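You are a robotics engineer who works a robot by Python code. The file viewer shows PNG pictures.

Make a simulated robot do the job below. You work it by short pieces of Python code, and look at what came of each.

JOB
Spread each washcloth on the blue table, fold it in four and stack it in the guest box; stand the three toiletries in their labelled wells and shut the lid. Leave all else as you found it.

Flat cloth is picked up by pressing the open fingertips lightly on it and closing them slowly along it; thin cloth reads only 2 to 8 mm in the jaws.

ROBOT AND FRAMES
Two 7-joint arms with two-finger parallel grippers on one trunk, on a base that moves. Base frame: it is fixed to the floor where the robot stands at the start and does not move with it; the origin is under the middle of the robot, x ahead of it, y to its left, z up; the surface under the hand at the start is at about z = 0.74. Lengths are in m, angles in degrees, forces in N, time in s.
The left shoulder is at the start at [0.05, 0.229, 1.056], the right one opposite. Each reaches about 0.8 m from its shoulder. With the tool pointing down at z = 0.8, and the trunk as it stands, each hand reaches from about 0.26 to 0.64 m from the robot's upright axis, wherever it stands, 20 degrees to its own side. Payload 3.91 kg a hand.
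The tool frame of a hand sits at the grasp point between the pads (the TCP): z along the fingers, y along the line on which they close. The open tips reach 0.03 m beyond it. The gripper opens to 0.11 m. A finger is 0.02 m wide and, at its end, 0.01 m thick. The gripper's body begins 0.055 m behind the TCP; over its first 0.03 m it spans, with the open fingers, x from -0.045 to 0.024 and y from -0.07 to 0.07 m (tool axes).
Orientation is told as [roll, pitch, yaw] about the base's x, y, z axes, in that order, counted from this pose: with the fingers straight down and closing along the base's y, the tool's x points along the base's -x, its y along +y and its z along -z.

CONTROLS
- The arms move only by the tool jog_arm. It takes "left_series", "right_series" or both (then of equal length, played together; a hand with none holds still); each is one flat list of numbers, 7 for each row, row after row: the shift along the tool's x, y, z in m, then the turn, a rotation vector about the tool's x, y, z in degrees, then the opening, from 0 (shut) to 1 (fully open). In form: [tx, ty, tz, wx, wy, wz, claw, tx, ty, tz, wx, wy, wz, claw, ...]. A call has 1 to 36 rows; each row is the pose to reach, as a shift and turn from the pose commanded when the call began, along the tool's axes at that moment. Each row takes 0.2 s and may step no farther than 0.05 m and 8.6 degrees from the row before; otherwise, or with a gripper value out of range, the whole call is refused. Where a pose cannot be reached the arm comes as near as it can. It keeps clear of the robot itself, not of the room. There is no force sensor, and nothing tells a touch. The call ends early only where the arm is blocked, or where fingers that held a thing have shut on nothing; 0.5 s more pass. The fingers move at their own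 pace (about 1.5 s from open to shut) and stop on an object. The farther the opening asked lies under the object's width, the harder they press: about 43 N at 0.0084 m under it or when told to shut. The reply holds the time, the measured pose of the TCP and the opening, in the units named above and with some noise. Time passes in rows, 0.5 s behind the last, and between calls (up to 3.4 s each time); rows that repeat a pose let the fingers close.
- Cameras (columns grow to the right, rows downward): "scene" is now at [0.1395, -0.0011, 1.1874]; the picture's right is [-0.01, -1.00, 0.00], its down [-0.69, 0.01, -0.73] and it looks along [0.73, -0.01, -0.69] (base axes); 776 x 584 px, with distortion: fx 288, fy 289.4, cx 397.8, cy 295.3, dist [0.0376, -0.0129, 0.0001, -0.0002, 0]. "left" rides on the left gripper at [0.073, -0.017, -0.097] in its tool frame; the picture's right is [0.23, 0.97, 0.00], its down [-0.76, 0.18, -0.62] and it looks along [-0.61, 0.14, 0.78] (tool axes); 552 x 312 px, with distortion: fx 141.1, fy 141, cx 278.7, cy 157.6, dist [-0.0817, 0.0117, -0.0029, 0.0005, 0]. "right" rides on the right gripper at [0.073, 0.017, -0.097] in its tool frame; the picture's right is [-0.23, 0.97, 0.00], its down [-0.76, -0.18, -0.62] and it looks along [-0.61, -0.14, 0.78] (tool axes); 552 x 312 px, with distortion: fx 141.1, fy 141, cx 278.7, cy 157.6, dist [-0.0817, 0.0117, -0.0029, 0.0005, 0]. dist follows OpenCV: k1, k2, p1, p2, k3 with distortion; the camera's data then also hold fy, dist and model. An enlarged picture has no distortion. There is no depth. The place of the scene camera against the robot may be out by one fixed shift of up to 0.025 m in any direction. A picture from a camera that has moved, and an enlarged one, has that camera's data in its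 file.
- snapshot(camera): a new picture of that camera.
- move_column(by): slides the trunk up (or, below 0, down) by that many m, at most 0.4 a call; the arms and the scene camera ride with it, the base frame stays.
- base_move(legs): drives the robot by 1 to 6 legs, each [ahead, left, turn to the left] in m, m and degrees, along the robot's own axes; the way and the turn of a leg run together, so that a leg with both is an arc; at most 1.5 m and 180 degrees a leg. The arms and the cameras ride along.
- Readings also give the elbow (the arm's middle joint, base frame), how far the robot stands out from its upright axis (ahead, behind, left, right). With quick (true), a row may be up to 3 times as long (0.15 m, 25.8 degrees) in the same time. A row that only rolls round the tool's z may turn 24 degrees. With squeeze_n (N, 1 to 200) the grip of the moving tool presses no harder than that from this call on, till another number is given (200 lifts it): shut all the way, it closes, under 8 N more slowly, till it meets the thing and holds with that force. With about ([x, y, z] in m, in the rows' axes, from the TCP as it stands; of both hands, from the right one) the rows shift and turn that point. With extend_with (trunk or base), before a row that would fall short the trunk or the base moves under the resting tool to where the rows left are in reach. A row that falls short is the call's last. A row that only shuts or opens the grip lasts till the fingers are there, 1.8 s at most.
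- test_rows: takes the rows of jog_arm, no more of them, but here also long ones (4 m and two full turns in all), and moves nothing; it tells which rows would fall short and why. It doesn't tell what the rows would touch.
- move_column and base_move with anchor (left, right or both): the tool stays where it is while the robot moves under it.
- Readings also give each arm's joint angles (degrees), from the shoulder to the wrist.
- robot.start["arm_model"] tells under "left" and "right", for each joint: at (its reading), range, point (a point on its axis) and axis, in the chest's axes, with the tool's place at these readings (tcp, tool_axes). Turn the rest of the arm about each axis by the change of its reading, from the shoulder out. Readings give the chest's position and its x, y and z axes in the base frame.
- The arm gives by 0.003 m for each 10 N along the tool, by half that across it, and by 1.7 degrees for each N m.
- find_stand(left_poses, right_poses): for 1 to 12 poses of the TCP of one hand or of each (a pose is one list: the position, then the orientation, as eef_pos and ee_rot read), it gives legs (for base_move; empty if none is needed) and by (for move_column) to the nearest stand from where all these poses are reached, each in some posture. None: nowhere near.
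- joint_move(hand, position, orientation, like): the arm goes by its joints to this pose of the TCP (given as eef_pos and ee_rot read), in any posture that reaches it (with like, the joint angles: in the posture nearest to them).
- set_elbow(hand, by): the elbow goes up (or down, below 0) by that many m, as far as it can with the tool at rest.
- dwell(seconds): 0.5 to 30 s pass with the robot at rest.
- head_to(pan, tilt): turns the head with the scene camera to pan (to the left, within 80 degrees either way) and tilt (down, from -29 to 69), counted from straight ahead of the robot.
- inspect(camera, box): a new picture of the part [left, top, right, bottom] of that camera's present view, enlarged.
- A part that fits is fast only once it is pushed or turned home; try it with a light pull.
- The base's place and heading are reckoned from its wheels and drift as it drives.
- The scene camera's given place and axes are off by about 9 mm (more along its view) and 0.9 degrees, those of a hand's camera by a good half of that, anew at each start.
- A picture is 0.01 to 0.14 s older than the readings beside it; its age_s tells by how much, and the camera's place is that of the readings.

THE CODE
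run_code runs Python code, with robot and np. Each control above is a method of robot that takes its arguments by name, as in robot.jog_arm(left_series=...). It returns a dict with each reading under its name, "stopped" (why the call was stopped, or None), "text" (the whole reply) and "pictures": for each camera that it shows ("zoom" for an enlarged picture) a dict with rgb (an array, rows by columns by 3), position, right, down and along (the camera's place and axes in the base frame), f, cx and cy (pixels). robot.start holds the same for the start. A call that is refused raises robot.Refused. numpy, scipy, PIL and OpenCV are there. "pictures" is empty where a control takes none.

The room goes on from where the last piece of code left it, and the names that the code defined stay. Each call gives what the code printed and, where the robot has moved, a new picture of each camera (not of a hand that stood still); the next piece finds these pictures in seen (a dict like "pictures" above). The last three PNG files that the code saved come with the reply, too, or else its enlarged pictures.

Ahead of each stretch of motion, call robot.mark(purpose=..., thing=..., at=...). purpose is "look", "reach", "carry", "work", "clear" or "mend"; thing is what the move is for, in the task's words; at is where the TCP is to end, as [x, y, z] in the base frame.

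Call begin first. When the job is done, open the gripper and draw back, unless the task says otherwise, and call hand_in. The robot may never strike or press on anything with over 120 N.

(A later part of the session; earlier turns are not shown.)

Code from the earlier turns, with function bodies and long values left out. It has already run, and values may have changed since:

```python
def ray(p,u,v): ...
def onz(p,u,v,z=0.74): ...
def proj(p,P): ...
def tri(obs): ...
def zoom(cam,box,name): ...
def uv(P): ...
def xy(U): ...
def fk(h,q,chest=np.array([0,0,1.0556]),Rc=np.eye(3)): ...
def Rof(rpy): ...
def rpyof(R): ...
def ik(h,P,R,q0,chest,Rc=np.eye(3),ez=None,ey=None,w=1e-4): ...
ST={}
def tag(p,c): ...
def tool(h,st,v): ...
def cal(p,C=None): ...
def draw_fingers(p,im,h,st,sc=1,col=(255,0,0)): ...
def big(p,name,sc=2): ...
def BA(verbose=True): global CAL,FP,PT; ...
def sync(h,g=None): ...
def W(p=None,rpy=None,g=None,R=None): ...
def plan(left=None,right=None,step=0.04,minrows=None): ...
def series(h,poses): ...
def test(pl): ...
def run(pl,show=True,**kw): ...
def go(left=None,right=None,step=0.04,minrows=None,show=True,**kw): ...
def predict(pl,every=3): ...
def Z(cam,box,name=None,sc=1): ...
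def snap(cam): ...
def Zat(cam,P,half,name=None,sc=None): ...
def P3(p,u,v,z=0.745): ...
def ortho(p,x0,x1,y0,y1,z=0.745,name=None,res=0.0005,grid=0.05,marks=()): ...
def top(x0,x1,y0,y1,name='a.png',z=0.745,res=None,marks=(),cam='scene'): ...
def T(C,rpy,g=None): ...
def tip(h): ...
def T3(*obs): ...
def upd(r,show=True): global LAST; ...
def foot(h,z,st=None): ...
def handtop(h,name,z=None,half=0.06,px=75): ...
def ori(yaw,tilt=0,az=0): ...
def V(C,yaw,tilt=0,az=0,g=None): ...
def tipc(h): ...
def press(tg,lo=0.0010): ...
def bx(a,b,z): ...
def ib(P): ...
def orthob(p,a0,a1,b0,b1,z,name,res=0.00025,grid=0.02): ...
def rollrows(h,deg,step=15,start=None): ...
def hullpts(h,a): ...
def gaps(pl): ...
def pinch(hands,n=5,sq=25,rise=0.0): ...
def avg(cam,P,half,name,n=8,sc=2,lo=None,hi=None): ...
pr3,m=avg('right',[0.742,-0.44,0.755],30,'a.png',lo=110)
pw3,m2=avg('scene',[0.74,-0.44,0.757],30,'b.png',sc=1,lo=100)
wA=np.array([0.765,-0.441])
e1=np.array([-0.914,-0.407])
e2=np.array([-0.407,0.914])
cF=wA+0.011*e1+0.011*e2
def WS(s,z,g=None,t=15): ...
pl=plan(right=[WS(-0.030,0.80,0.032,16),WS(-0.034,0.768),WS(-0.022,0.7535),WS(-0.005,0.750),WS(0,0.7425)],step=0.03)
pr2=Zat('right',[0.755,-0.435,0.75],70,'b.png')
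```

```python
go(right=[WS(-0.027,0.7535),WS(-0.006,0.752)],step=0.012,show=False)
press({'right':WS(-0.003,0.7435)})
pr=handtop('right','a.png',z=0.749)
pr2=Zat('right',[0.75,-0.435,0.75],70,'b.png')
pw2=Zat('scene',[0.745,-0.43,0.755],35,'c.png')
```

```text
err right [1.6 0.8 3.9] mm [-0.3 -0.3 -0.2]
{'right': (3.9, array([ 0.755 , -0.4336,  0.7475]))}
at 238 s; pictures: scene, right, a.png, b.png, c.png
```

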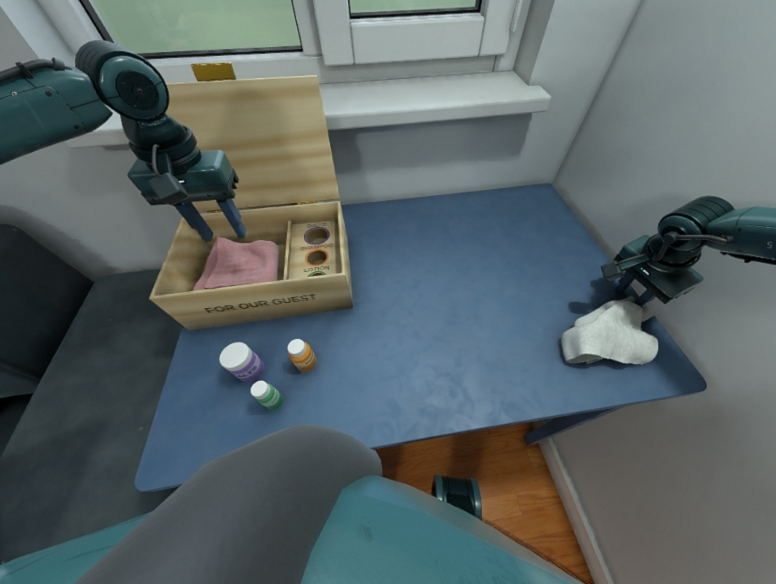

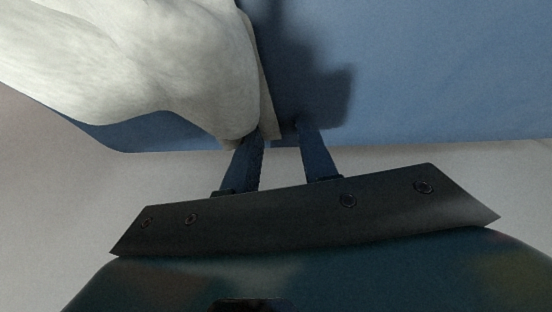

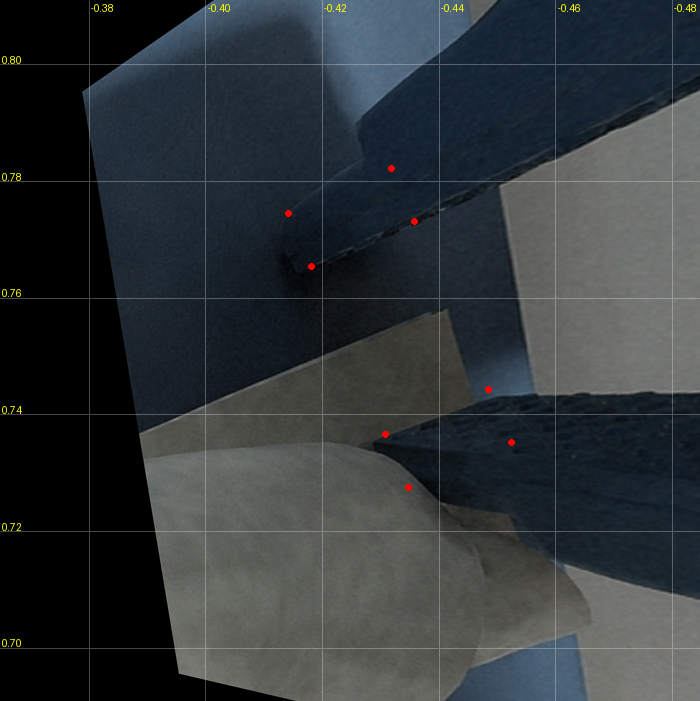

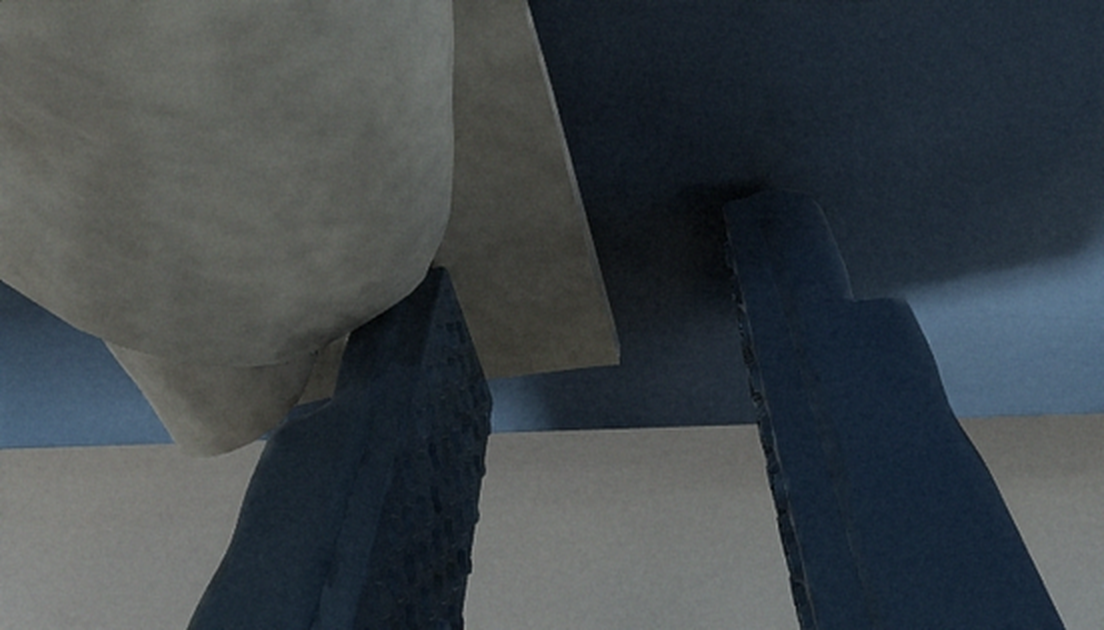

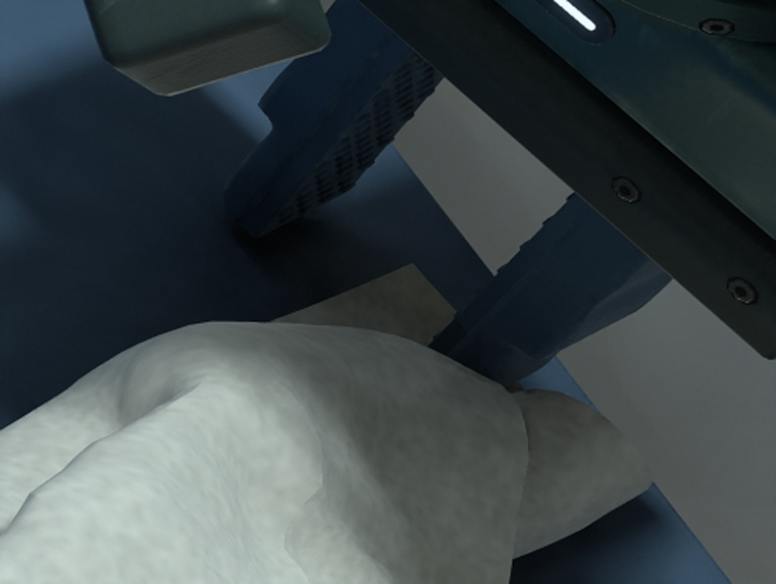

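```python
pinch(['right'],n=5,sq=18,rise=0.001)
pr2=Zat('right',[0.75,-0.435,0.75],70,'b.png')
pw2=Zat('scene',[0.745,-0.43,0.755],35,'c.png')
```

```text
t 240.4 stopped None base [0.2491, 0.05, -0.1] chest [0.2503, 0.0512, 1.1552]
  left [0.7592, 0.3336, 0.9252] [0.1, 0.0, 10.2] gap 0.0422 q [79.6, 49.8, -82.3, 88.8, 83.3, -89.8, 48.7] elb [0.513, 0.5041, 1.1191] v 0.421
  right [0.7511, -0.427, 0.7764] [0.3, -15.3, -66.2] gap 0.0026 q [82.0, 57.2, -116.5, 73.1, -102.4, 55.8, -88.4] elb [0.481, -0.429, 1.121] v -0.497
  err right [1.  0.1 2.9] mm [-0.2 -0.4 -0.1]
at 240 s; pictures: scene, right, b.png, c.png
```

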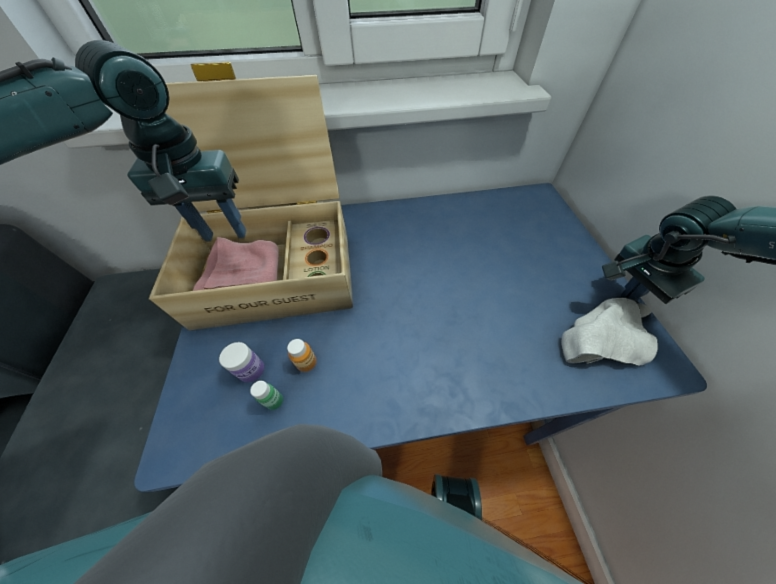

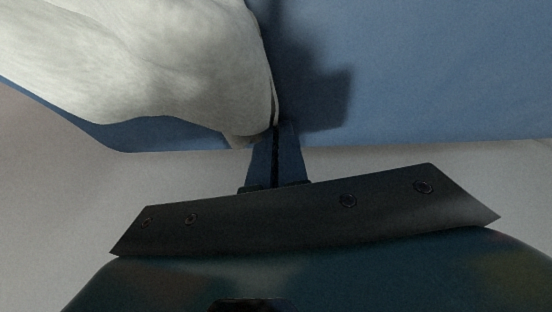

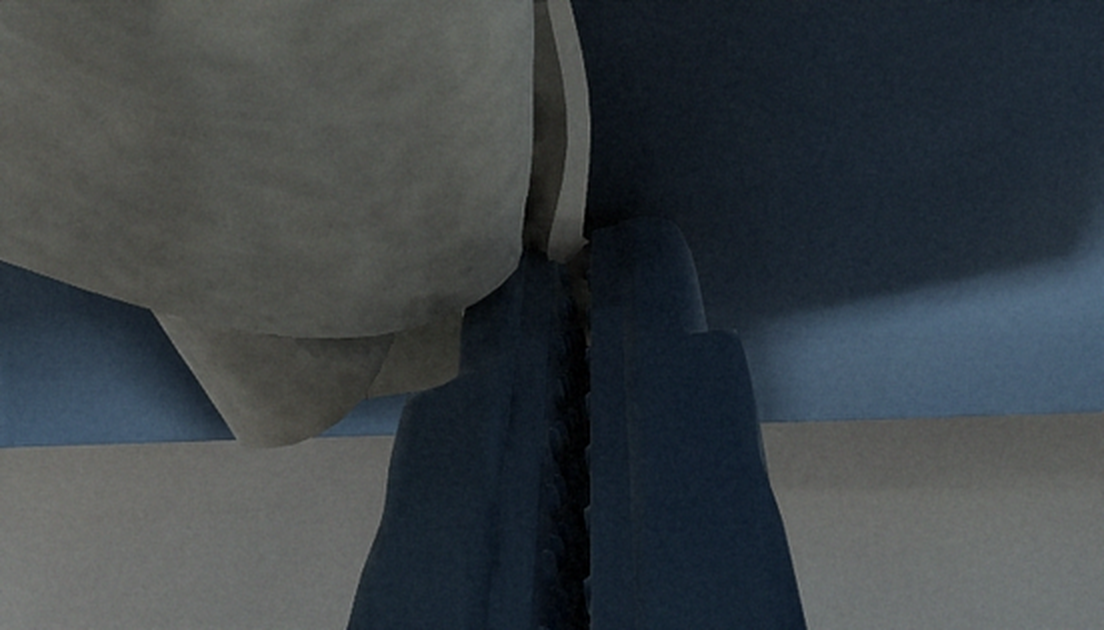

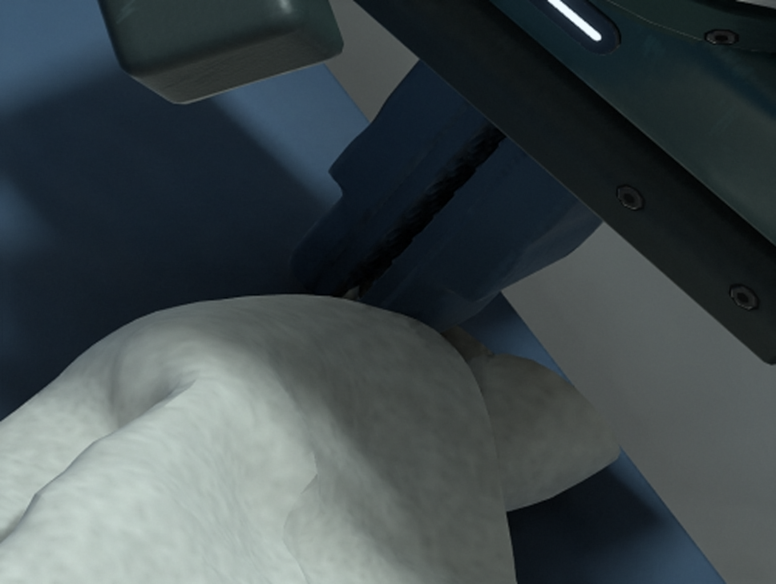

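```python
sync('left',0.044)
L=[V([0.755,0.325,0.93],2,0,-90,0.044),V([0.735,0.24,0.965],-35,18,-90),V([0.715,0.14,0.96],-70,36,-90),V([0.705,0.08,0.95],-90,46,-90)]
Rr=[V([0.75,-0.425,0.80],-66,15,-66),V([0.735,-0.385,0.93],-62,16,-55),V([0.735,-0.27,1.075],-50,20,-25),V([0.745,-0.14,1.13],-40,24,0)]
pl=plan(left=L,right=Rr,step=[0.02,0.035,0.04,0.035]);test(pl);predict(pl,3);print(gaps(pl))
```

```text
21 rows: every row is in reach
left 2 [0.755 0.325 0.96 ] [ 83.  50. -81.  91.  86. -94.  42.] e0.000 [0.514 0.504 1.132] v0.421
left 5 [0.747 0.3   0.98 ] [ 84.  50. -78.  94.  90. -93.  31.] e0.000 [0.513 0.506 1.135] v0.422
left 8 [0.738 0.262 0.993] [ 81.  50. -75.  96.  96. -88.  16.] e0.000 [0.512 0.506 1.129] v0.423
left 11 [0.729 0.225 0.993] [ 78.  49. -72.  98.  99. -83.   3.] e0.000 [0.514 0.502 1.117] v0.418
left 14 [0.721 0.185 0.988] [ 74.  48. -70. 101. 101. -76. -10.] e0.000 [0.516 0.497 1.101] v0.413
left 17 [0.712 0.142 0.981] [ 70.  45. -68. 102. 101. -69. -24.] e0.000 [0.52  0.487 1.081] v0.403
left 20 [0.705 0.102 0.971] [ 65.  42. -67. 103. 100. -62. -39.] e0.000 [0.523 0.473 1.058] v0.389
right 2 [ 0.747 -0.418  0.829] [  89.   61. -116.   81. -103.   63.  -88.] e0.000 [ 0.465 -0.441  1.144] v-0.506
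right 5 [ 0.74  -0.405  0.884] [  96.   65. -114.   89. -103.   71.  -87.] e0.000 [ 0.447 -0.452  1.162] v-0.514
right 8 [ 0.732 -0.386  0.94 ] [ 102.   68. -112.   96. -103.   78.  -87.] e0.000 [ 0.432 -0.459  1.176] v-0.519
right 11 [ 0.728 -0.356  1.001] [ 109.   68. -108.  102. -100.   85.  -87.] e0.000 [ 0.428 -0.459  1.192] v-0.518
right 14 [ 0.726 -0.307  1.066] [ 115.   65. -104.  106.  -96.   91.  -86.] e0.000 [ 0.437 -0.451  1.213] v-0.512
right 17 [ 0.727 -0.236  1.12 ] [119.  58. -99. 108. -90.  92. -84.] e0.000 [ 0.461 -0.43   1.239] v-0.495
right 20 [ 0.733 -0.14   1.157] [120.  47. -94. 106. -86.  89. -80.] e0.000 [ 0.499 -0.389  1.267] v-0.460
min gap 0.259 tip dist [0.778 0.77  0.761 0.749 0.734 0.715 0.694 0.672 0.649 0.626 0.602 0.576 0.547 0.518 0.488 0.457 0.426 0.388 0.343 0.307 0.287]
None
at 240 s; pictures: scene
```

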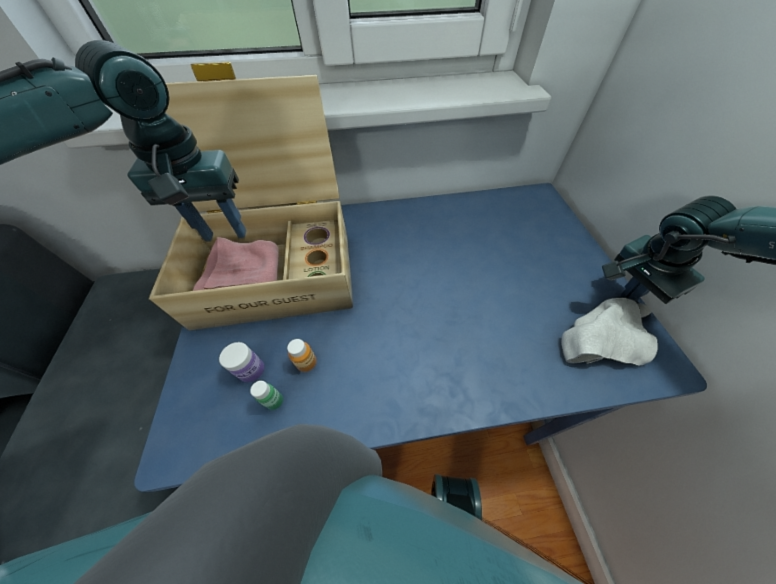

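```python
robot.mark(purpose='work',thing='white washcloth: lift by a corner to spread it',at=Rr[-1]['p'].round(3).tolist())
run(pl)
pw2=Zat('scene',[0.745,-0.14,0.94],130,'c.png')
pl2=Zat('left',[0.745,-0.14,0.94],200,'b.png')
```

```text
t 245.1 stopped None base [0.2491, 0.05, -0.1] chest [0.2508, 0.0506, 1.1559]
  left [0.7057, 0.1012, 0.971] [0.1, -46.0, -90.0] gap 0.0422 q [63.9, 41.6, -65.7, 103.3, 99.5, -62.3, -38.6] elb [0.5231, 0.4729, 1.056] v 0.388
  right [0.7327, -0.139, 1.157] [16.0, -18.1, -42.9] gap 0.0021 q [120.5, 46.3, -95.4, 106.5, -85.9, 88.1, -79.6] elb [0.4991, -0.3881, 1.2699] v -0.459
  err left [ 0.7 -0.4  0.2] mm [ 0.  -0.1  0.1]
  err right [-0.1  1.  -0.4] mm [ 0.1  0.  -0.3]
at 246 s; pictures: scene, right, left, c.png, b.png
```

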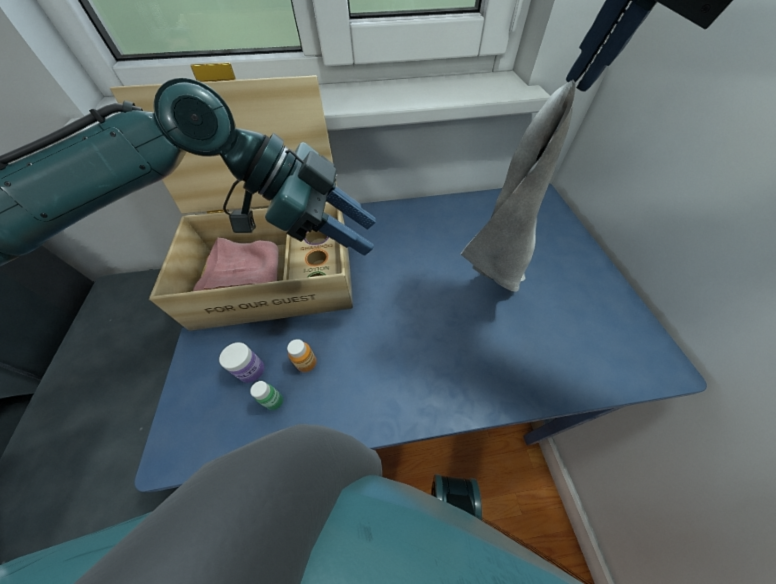

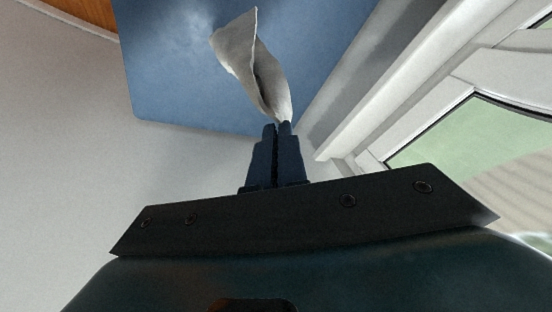

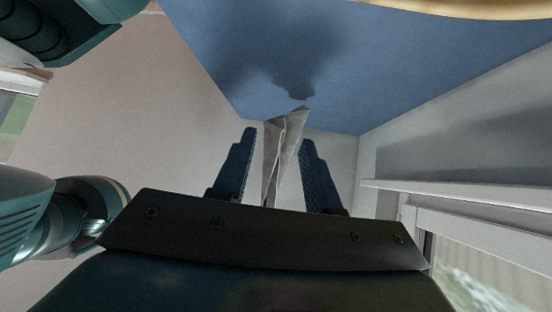

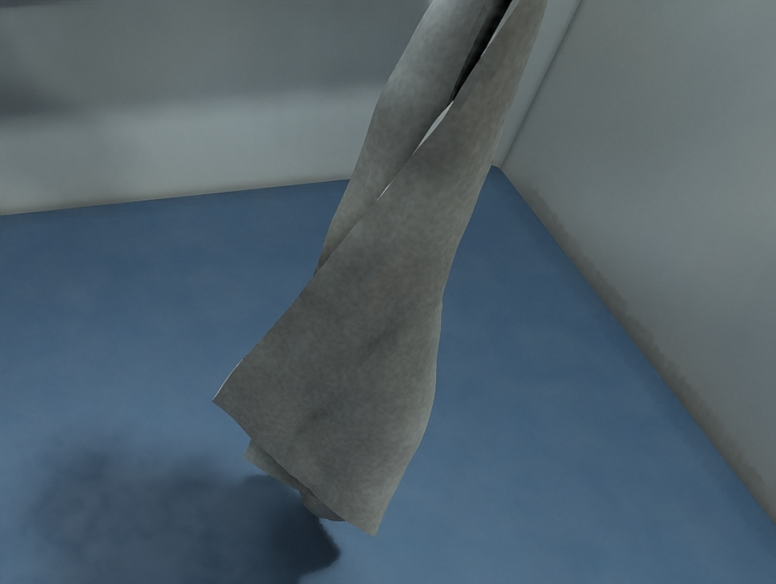

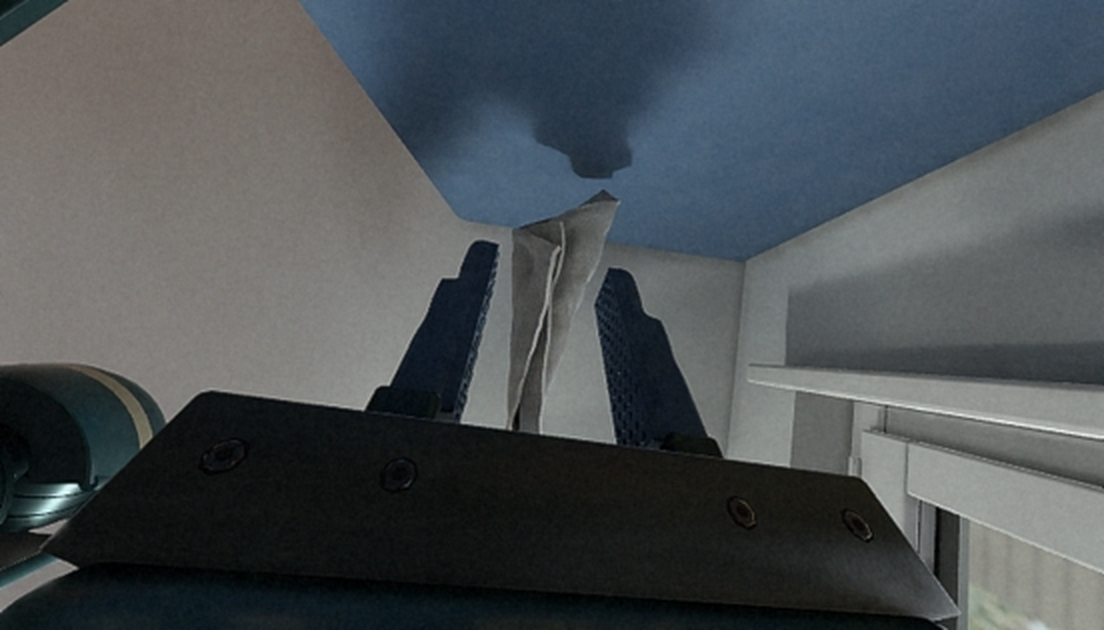

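```python
Pg=[0.705,-0.07,0.87]
pw2=Zat('scene',Pg,70,'a.png')
pl2=Zat('left',Pg,45,'b.png')
pr2=Zat('right',[0.72,-0.11,0.95],100,'c.png')
```

```text
at 250 s; pictures: a.png, b.png, c.png
```

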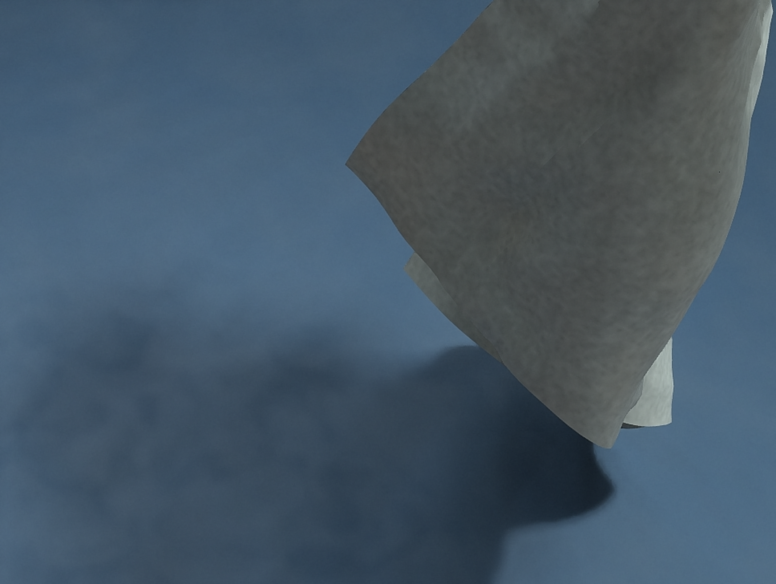

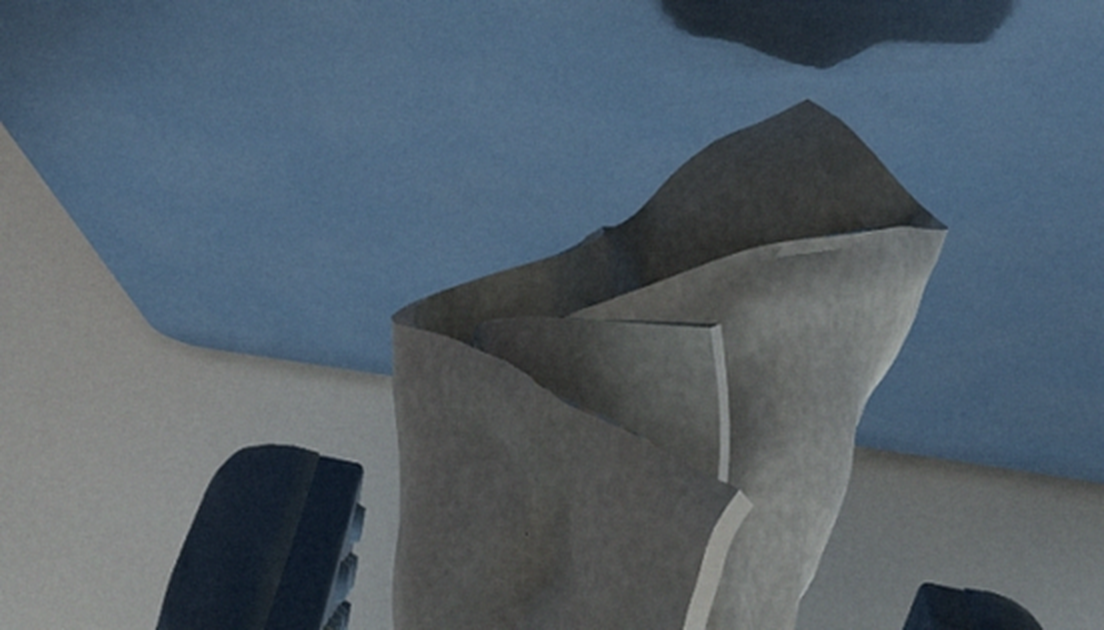

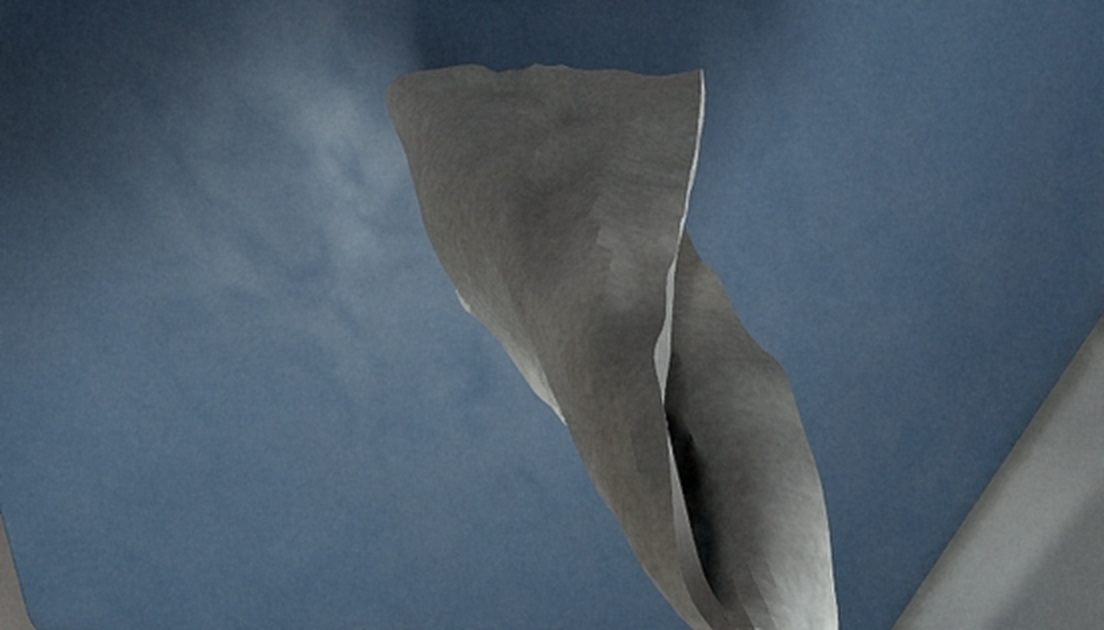

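```python
print('corner',T3((pw2,346,163),(pl2,743/2,497/2),(pr2,702/2,70/2)))
print('fold',T3((pw2,611,448),(pl2,393/2,320/2),(pr2,389/2,88/2)))
print('far fold',T3((pw2,404,265),(pl2,947/2,229/2)))
print('tip',tipc('right'))
# inner corner: on left ray at 0.275 from the held corner
c=cal(pl2);A=P3(pl2,717/2,325/2,0.87);o=np.array(c['position']);d=(A-o)/np.linalg.norm(A-o)
for s in np.arange(0.26,0.42,0.02):
    X=o+s*d;print(X.round(3),np.linalg.norm(X-tipc('right')).round(3),proj(cal(pw2),X).round(0))
for i in range(3):
    pa=Zat('scene',Pg,70);pb=Zat('left',Pg,45)
big(pa,'a.png',1);big(pb,'b.png',2)
```

```text
corner (array([ 0.7396, -0.0533,  0.8961]), [0.0048, 0.0023, 0.0055])
fold (array([ 0.6689, -0.1254,  0.8533]), [0.009, 0.006, 0.0075])
far fold (array([ 0.7696, -0.0909,  0.8205]), [0.0083, 0.0083])
tip [ 0.7449 -0.139   1.1296]
[ 0.725 -0.028  0.881] 0.273 [[254. 216.]]
[ 0.728 -0.046  0.874] 0.273 [[311. 227.]]
[ 0.731 -0.065  0.866] 0.274 [[366. 237.]]
[ 0.733 -0.083  0.859] 0.277 [[419. 247.]]
[ 0.736 -0.101  0.851] 0.281 [[471. 257.]]
[ 0.739 -0.12   0.844] 0.287 [[521. 267.]]
[ 0.742 -0.138  0.836] 0.293 [[570. 276.]]
[ 0.744 -0.156  0.829] 0.301 [[618. 285.]]
at 254 s; pictures: a.png, b.png
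```

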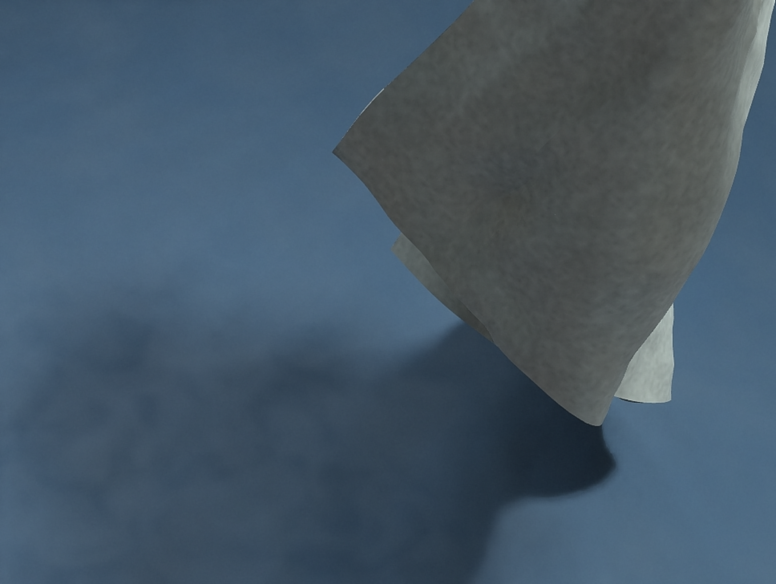

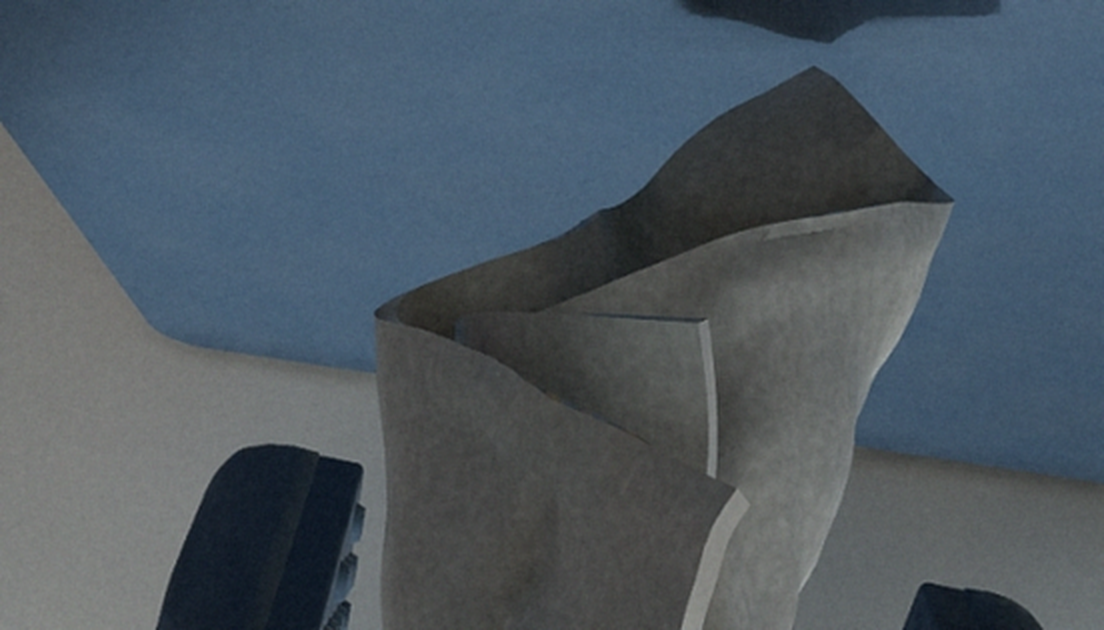

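```python
pa=Zat('scene',tipc('right')-[0,0,0.05],65,'a.png')
pb=Zat('right',tipc('right')-[0,0,0.02],45,'b.png')
print(ST["right joints allow a turn about the tool's z of"],ST["left joints allow a turn about the tool's z of"])
print([ (j['at'],j['range']) for j in robot.start['arm_model']['right']['joints']] if 'joints' in robot.start['arm_model']['right'] else robot.start['arm_model']['right'])
```

```text
[250.0, -90.0] [130.0, -250.0]
{'at': [93.95, 38.05, -84.75, 95.93, -86.36, 97.02, -121.36], 'range': [[-66.0, 170.0], [-23.0, 147.0], [-147.0, 147.0], [2.0, 144.0], [-164.0, 164.0], [-115.0, 115.0], [-172.0, 172.0]], 'point': [[0.05, -0.1646, 0.0], [0.05, -0.229, 0.0], [0.1231, -0.2863, 0.005], [0.3057, -0.4044, 0.0195], [0.3726, -0.334, 0.0331], [0.479, -0.1619, 0.059], [0.4794, -0.1618, 0.004]], 'axis': [[0.0, -1.0, 0.0], [0.0688, 0.0, -0.9976], [0.7856, -0.6163, 0.0542], [-0.1249, -0.0721, 0.9895], [0.5215, 0.8437, 0.1273], [-0.8503, 0.5263, -0.0049], [0.0068, 0.0018, -1.0]], 'slides': [False, False, False, False, False, False, False], 'tcp': [0.4803, -0.1616, -0.131], 'tool_axes': [[-1.0, 0.0069, -0.0068], [0.0069, 1.0, 0.0019], [0.0068, 0.0018, -1.0]]}
at 256 s; pictures: a.png, b.png
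```

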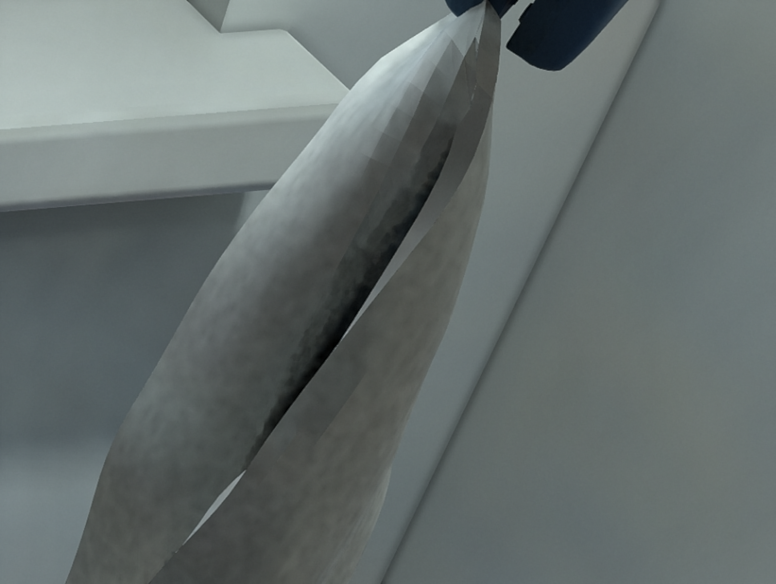

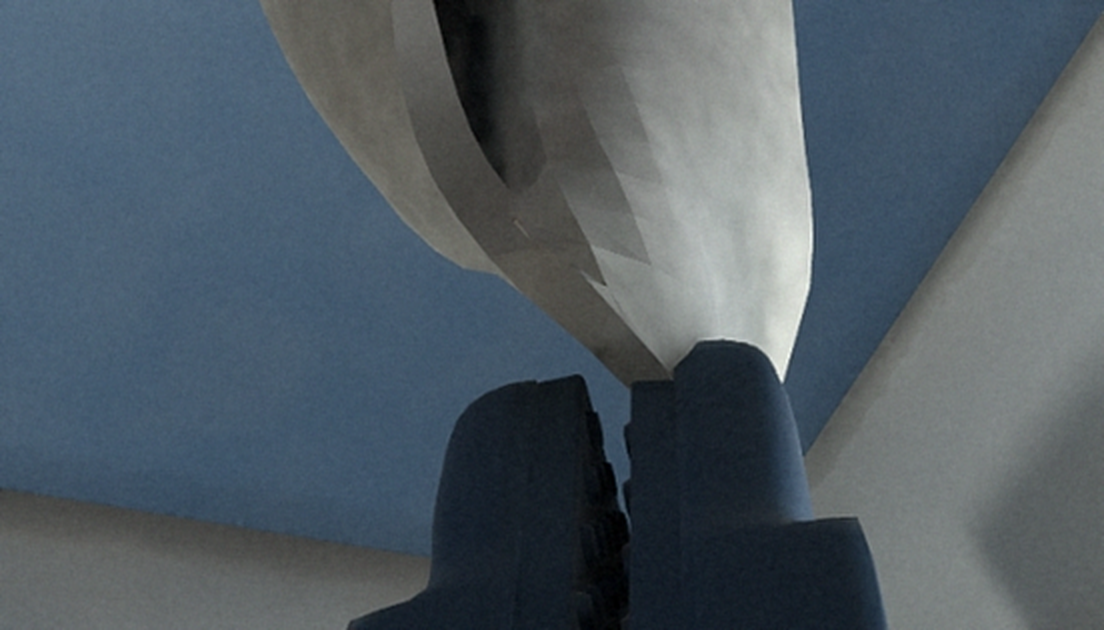

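```python
pa=Zat('scene',tipc('right')-[0,0,0.005],30,'a.png')
pb=Zat('right',tipc('right'),24,'b.png')
```

```text
at 256 s; pictures: a.png, b.png
```

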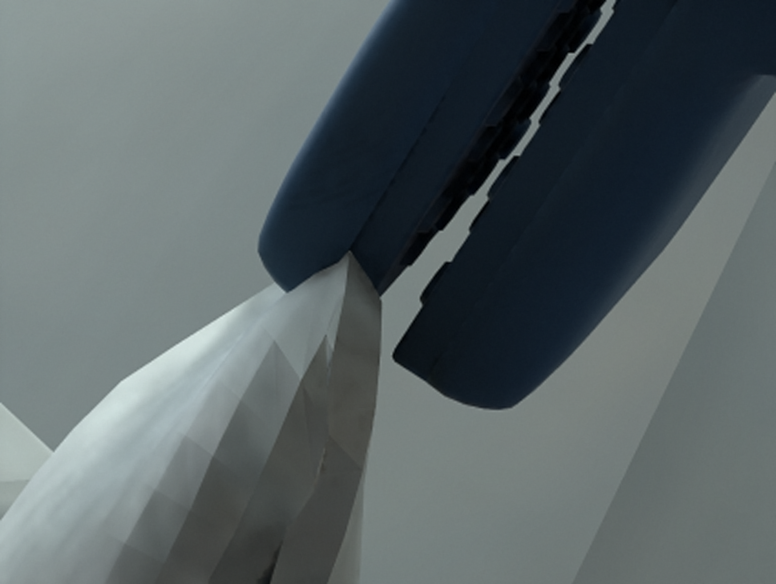

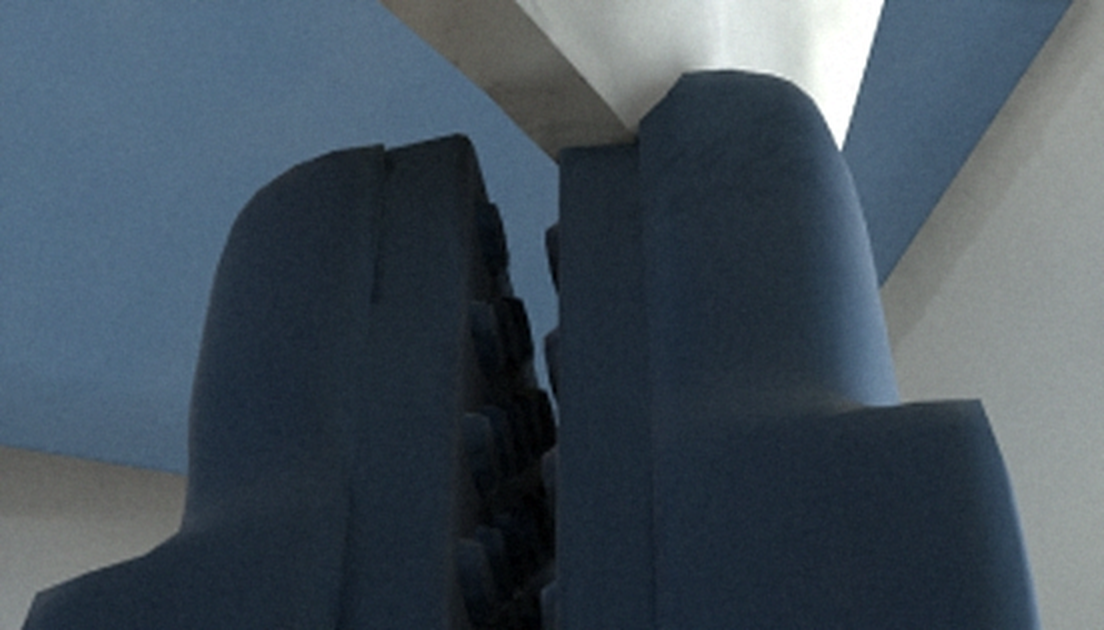

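```python
pw2=Zat('scene',Pg,70,'a.png');pl2=Zat('left',Pg,45,'b.png');pr2=Zat('right',[0.72,-0.11,0.95],100,'c.png')
print(pw2['age_s'] if 'age_s' in pw2 else '')
```

```text
0.126
at 256 s; pictures: a.png, b.png, c.png
```

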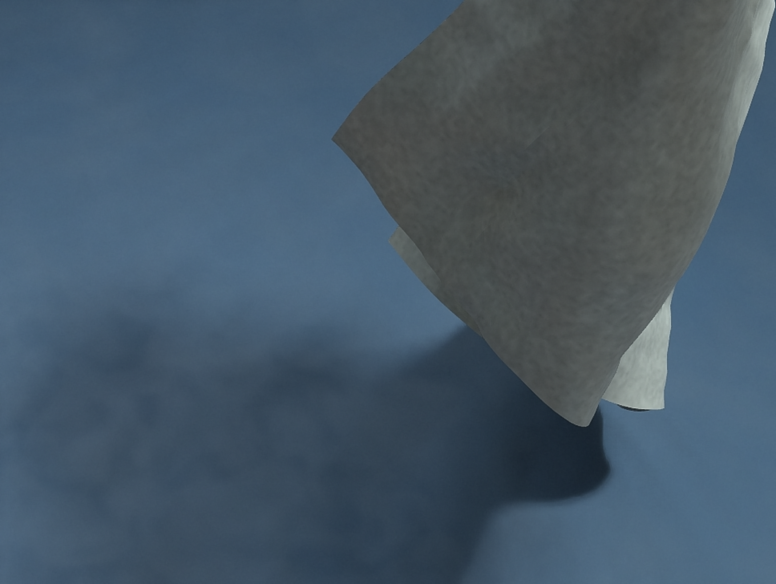

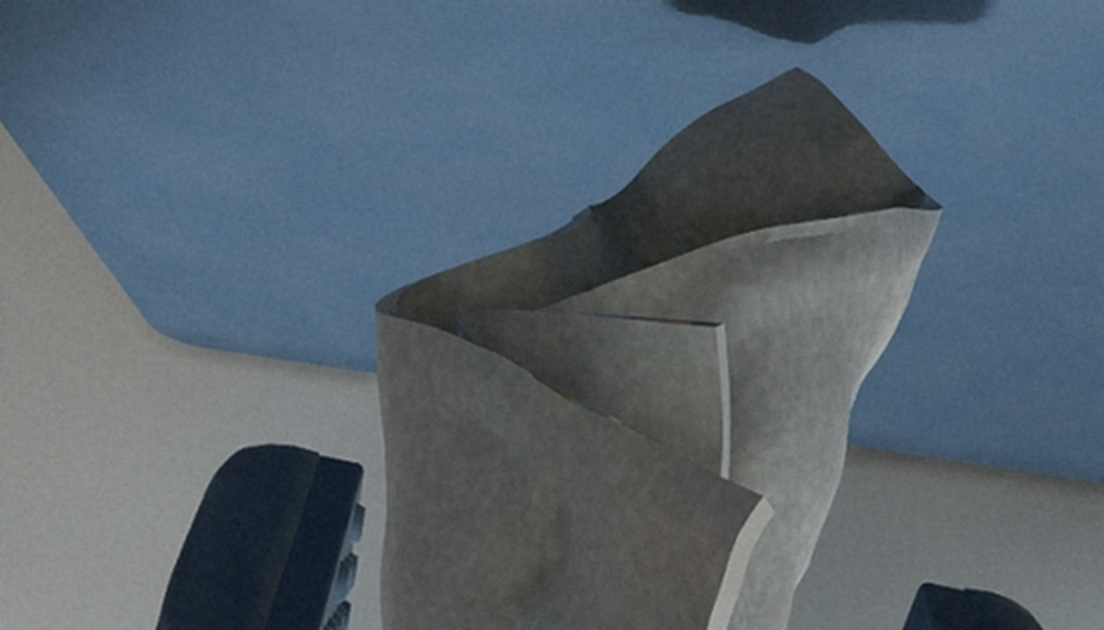

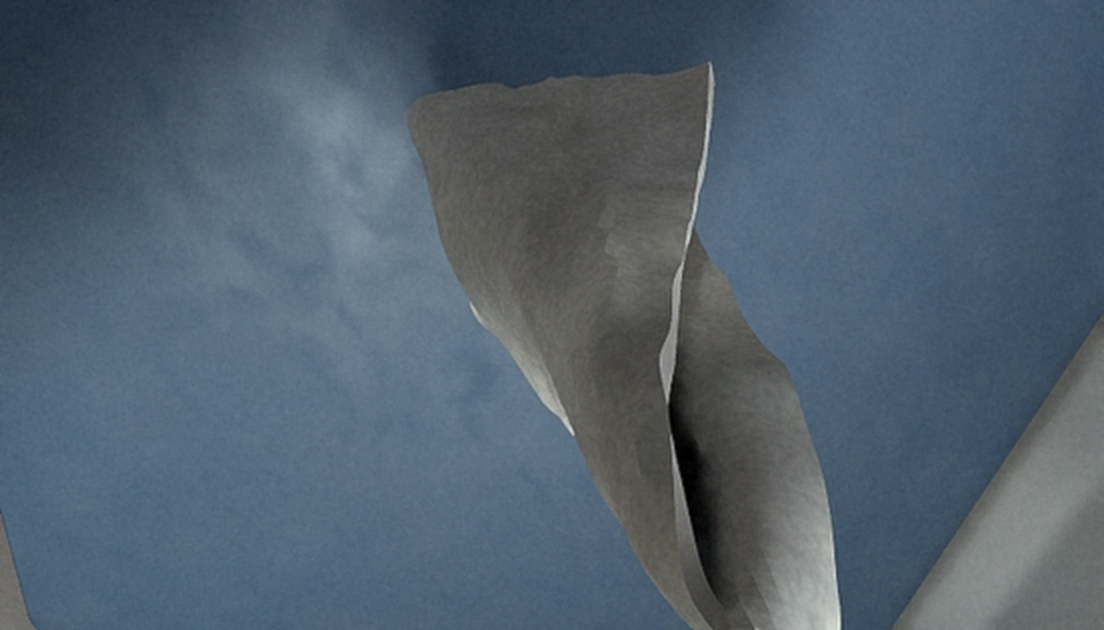

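```python
def epi(pa,uvs,pb,poly,s0=0.15,s1=0.6):
    poly=np.array(poly,float);t=np.linspace(0,len(poly)-1,600);pp=np.c_[np.interp(t,range(len(poly)),poly[:,0]),np.interp(t,range(len(poly)),poly[:,1])]
    for u,v in uvs:
        o=np.array(cal(pa)['position']);d=P3(pa,u,v,0.8)-o;d/=np.linalg.norm(d)
        X=o+np.linspace(s0,s1,900)[:,None]*d;q=proj(cal(pb),X);D=np.linalg.norm(q[:,None]-pp[None],axis=2).min(1);i=D.argmin();print((u,v),X[i].round(4),D[i].round(1))
Cw,e=T3((pw2,332,139),(pl2,768/2,502/2),(pr2,711/2,63/2));print(Cw,e)
print(T3((pw2,332,139),(pl2,768/2,502/2)),T3((pl2,768/2,502/2),(pr2,711/2,63/2)),T3((pw2,332,139),(pr2,711/2,63/2)))
print('lower');epi(pl2,[(720/2,476/2),(660/2,442/2),(570/2,398/2),(490/2,350/2)],pr2,np.array([(711,63),(670,73),(600,77),(550,78),(500,85),(440,93),(410,105)])/2)
print('upper');epi(pl2,[(745/2,545/2),(722/2,620/2)],pr2,np.array([(711,63),(709,120),(700,180),(690,240),(677,290),(668,360)])/2)
```

```text
[ 0.743  -0.0495  0.8986] [0.0019, 0.0015, 0.003]
(array([ 0.7413, -0.0501,  0.8985]), [0.0005, 0.0005]) (array([ 0.7434, -0.0488,  0.8997]), [0.0021, 0.0021]) (array([ 0.7461, -0.0495,  0.8943]), [0.0019, 0.0019])
lower
(360.0, 238.0) [ 0.7349 -0.0603  0.8932] 0.4
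(330.0, 221.0) [ 0.725  -0.0688  0.8869] 0.2
(285.0, 199.0) [ 0.7095 -0.0822  0.8782] 0.2
(245.0, 175.0) [ 0.6942 -0.0971  0.8675] 0.2
upper
(372.5, 272.5) [ 0.7394 -0.0517  0.9061] 8.1
(361.0, 310.0) [ 0.7379 -0.0525  0.9188] 5.4
at 256 s; pictures: none, as the robot has not moved
```

```python
G=np.array([0.7243,-0.0687,0.8994]);Rg=ori(-115,50,-115);zt=Rg[:,2]
L=[V(G-0.11*zt+[-0.015,0,-0.02],-105,48,-105,0.044),V(G-0.05*zt,-115,50,-115)]
pl=plan(left=L,step=0.03);pl2_=plan(left=L+[V(G,-115,50,-115)],step=0.03);test(pl2_);predict(pl2_,2)
robot.mark(purpose='reach',thing='white washcloth: second corner',at=V(G,-115,50,-115)['p'].round(3).tolist())
run(pl)
pw3=Zat('scene',G,70,'a.png');pl3=Zat('left',G,70,'b.png')
```

```text
7 rows: every row is in reach
left 1 [0.741 0.055 0.971] [ 67.  28. -66.  86. 105. -69. -52.] e0.000 [0.562 0.411 1.053] v0.321
left 3 [0.751 0.007 0.963] [ 69.  16. -66.  69. 109. -77. -66.] e0.000 [0.586 0.346 1.053] v0.254
left 5 [ 0.743 -0.034  0.933] [ 67.   8. -68.  61. 108. -76. -72.] e0.000 [0.588 0.307 1.042] v0.214
left 6 [ 0.734 -0.048  0.919] [ 66.   7. -69.  62. 107. -74. -72.] e0.000 [0.586 0.299 1.034] v0.207
t 257.3 stopped None base [0.2491, 0.0501, -0.1] chest [0.2507, 0.051, 1.1547]
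  left [0.75, -0.0133, 0.9511] [0.1, -50.1, -115.1] gap 0.0422 q [68.7, 10.9, -66.6, 62.5, 109.6, -78.4, -71.7] elb [0.59, 0.3209, 1.05] v 0.228
  right [0.7326, -0.1392, 1.1571] [16.0, -18.1, -42.9] gap 0.0021 q [120.6, 46.3, -95.3, 106.4, -85.8, 88.3, -79.8] elb [0.4988, -0.3881, 1.2692] v -0.459
  err left [-0.2 -0.1  0.3] mm [-0.1 -0.  -0. ]
at 257 s; pictures: scene, left, a.png, b.png
```

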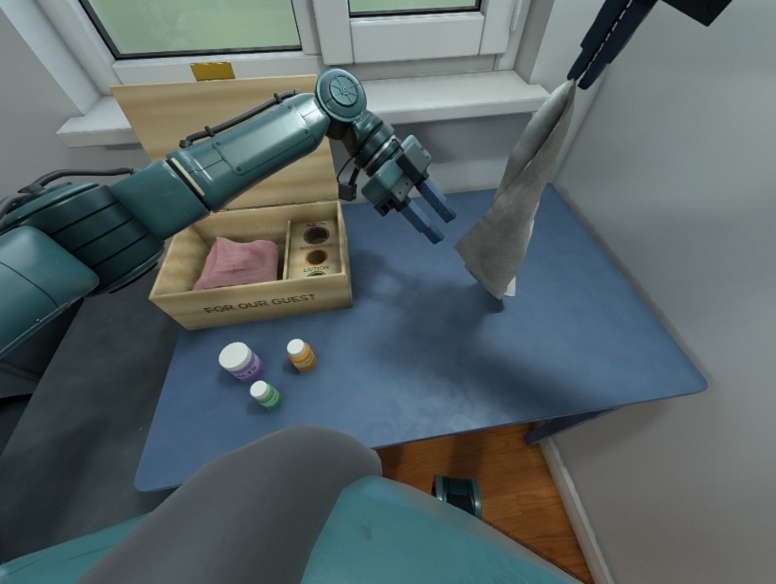

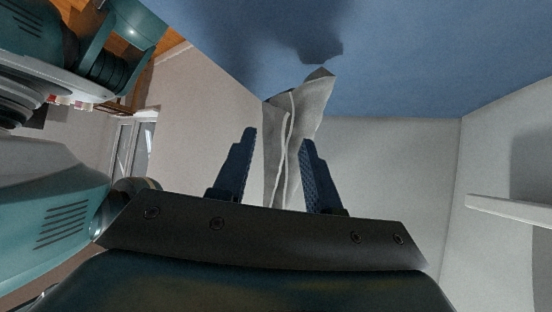

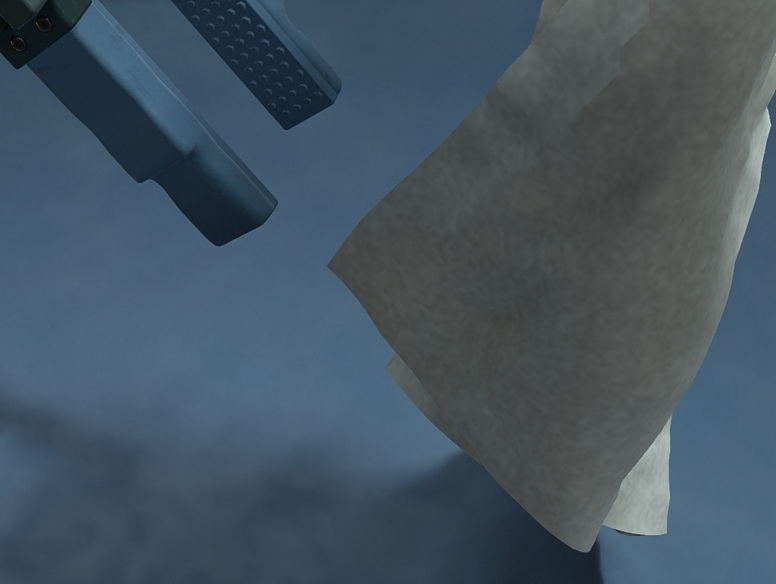

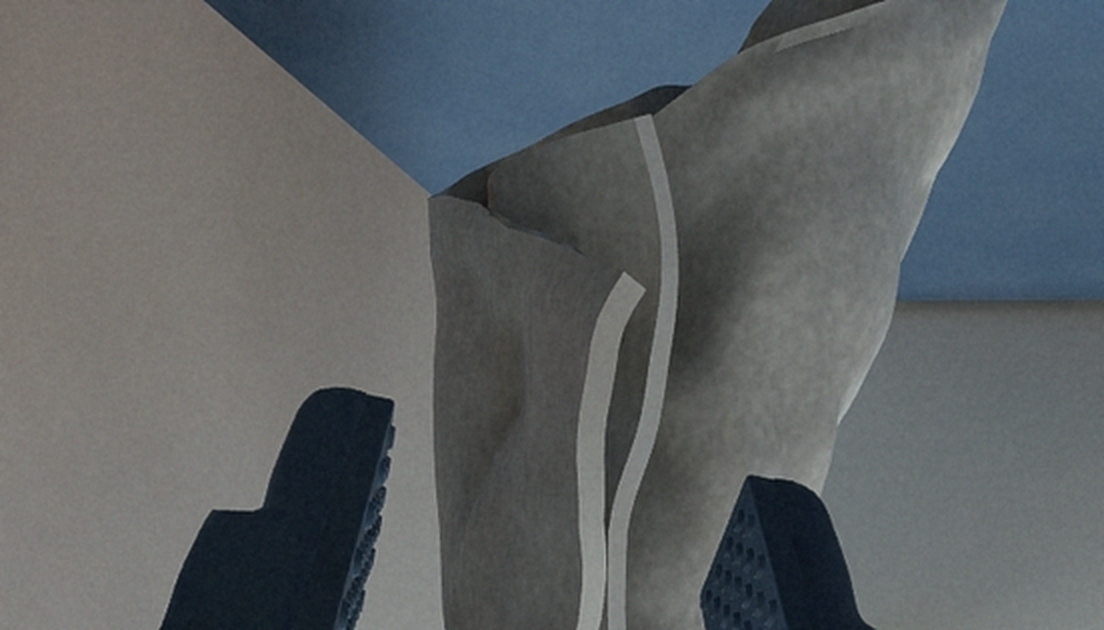

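```python
C2,e=T3((pw3,327,265),(pl3,635/2,280/2));print('outer',C2,e, 'tool',Rg.T@(C2-G))
I2,e=T3((pl2,720/2,325/2),(pl3,643/2,117/2));print('inner',I2,e,'tool',Rg.T@(I2-G))
print('inner edge');epi(pl2,[(727/2,400/2),(726/2,470/2)],pl3,np.array([(643,117),(660,170),(669,250),(667,330),(652,410),(630,480),(617,540),(615,620)])/2,0.25,0.5)
print(Rg.T@(np.array([0.7379,-0.0525,0.9188])-G))
```

```text
outer [ 0.74   -0.0521  0.8963] [0.0004, 0.0004] tool [ 0.0163  0.0072 -0.0146]
inner [ 0.7319 -0.0687  0.8642] [0.0002, 0.0002] tool [0.029  0.0069 0.0202]
inner edge
(363.5, 200.0) [ 0.7362 -0.0744  0.8751] 0.2
(363.0, 235.0) [ 0.7386 -0.077   0.8866] 0.2
[-0.0017  0.0055 -0.0281]
at 257 s; pictures: none, as the robot has not moved
```

```python
G2=C2-0.006*Rg[:,0]+0.0165*Rg[:,2]-0.004*Rg[:,1];print(G2)
go(left=[V(G2,-115,50,-115)],step=0.02)
pw4=Zat('scene',G,50,'a.png');pl4=Zat('left',G2,60,'b.png')
```

```text
[ 0.7294 -0.0654  0.8903]
t 258.6 stopped None base [0.2491, 0.05, -0.1] chest [0.2508, 0.0508, 1.155]
  left [0.7393, -0.0454, 0.9095] [0.1, -50.1, -115.0] gap 0.0422 q [65.8, 6.7, -69.8, 59.2, 108.2, -73.6, -73.9] elb [0.5859, 0.2979, 1.0338] v 0.206
  right [0.7327, -0.1394, 1.157] [16.0, -18.1, -42.9] gap 0.0021 q [120.6, 46.3, -95.4, 106.4, -85.9, 88.3, -79.8] elb [0.499, -0.3879, 1.2699] v -0.459
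  err left [ 0.2 -0.9 -0.1] mm [-0.1 -0.   0.1]
at 259 s; pictures: scene, left, a.png, b.png
```

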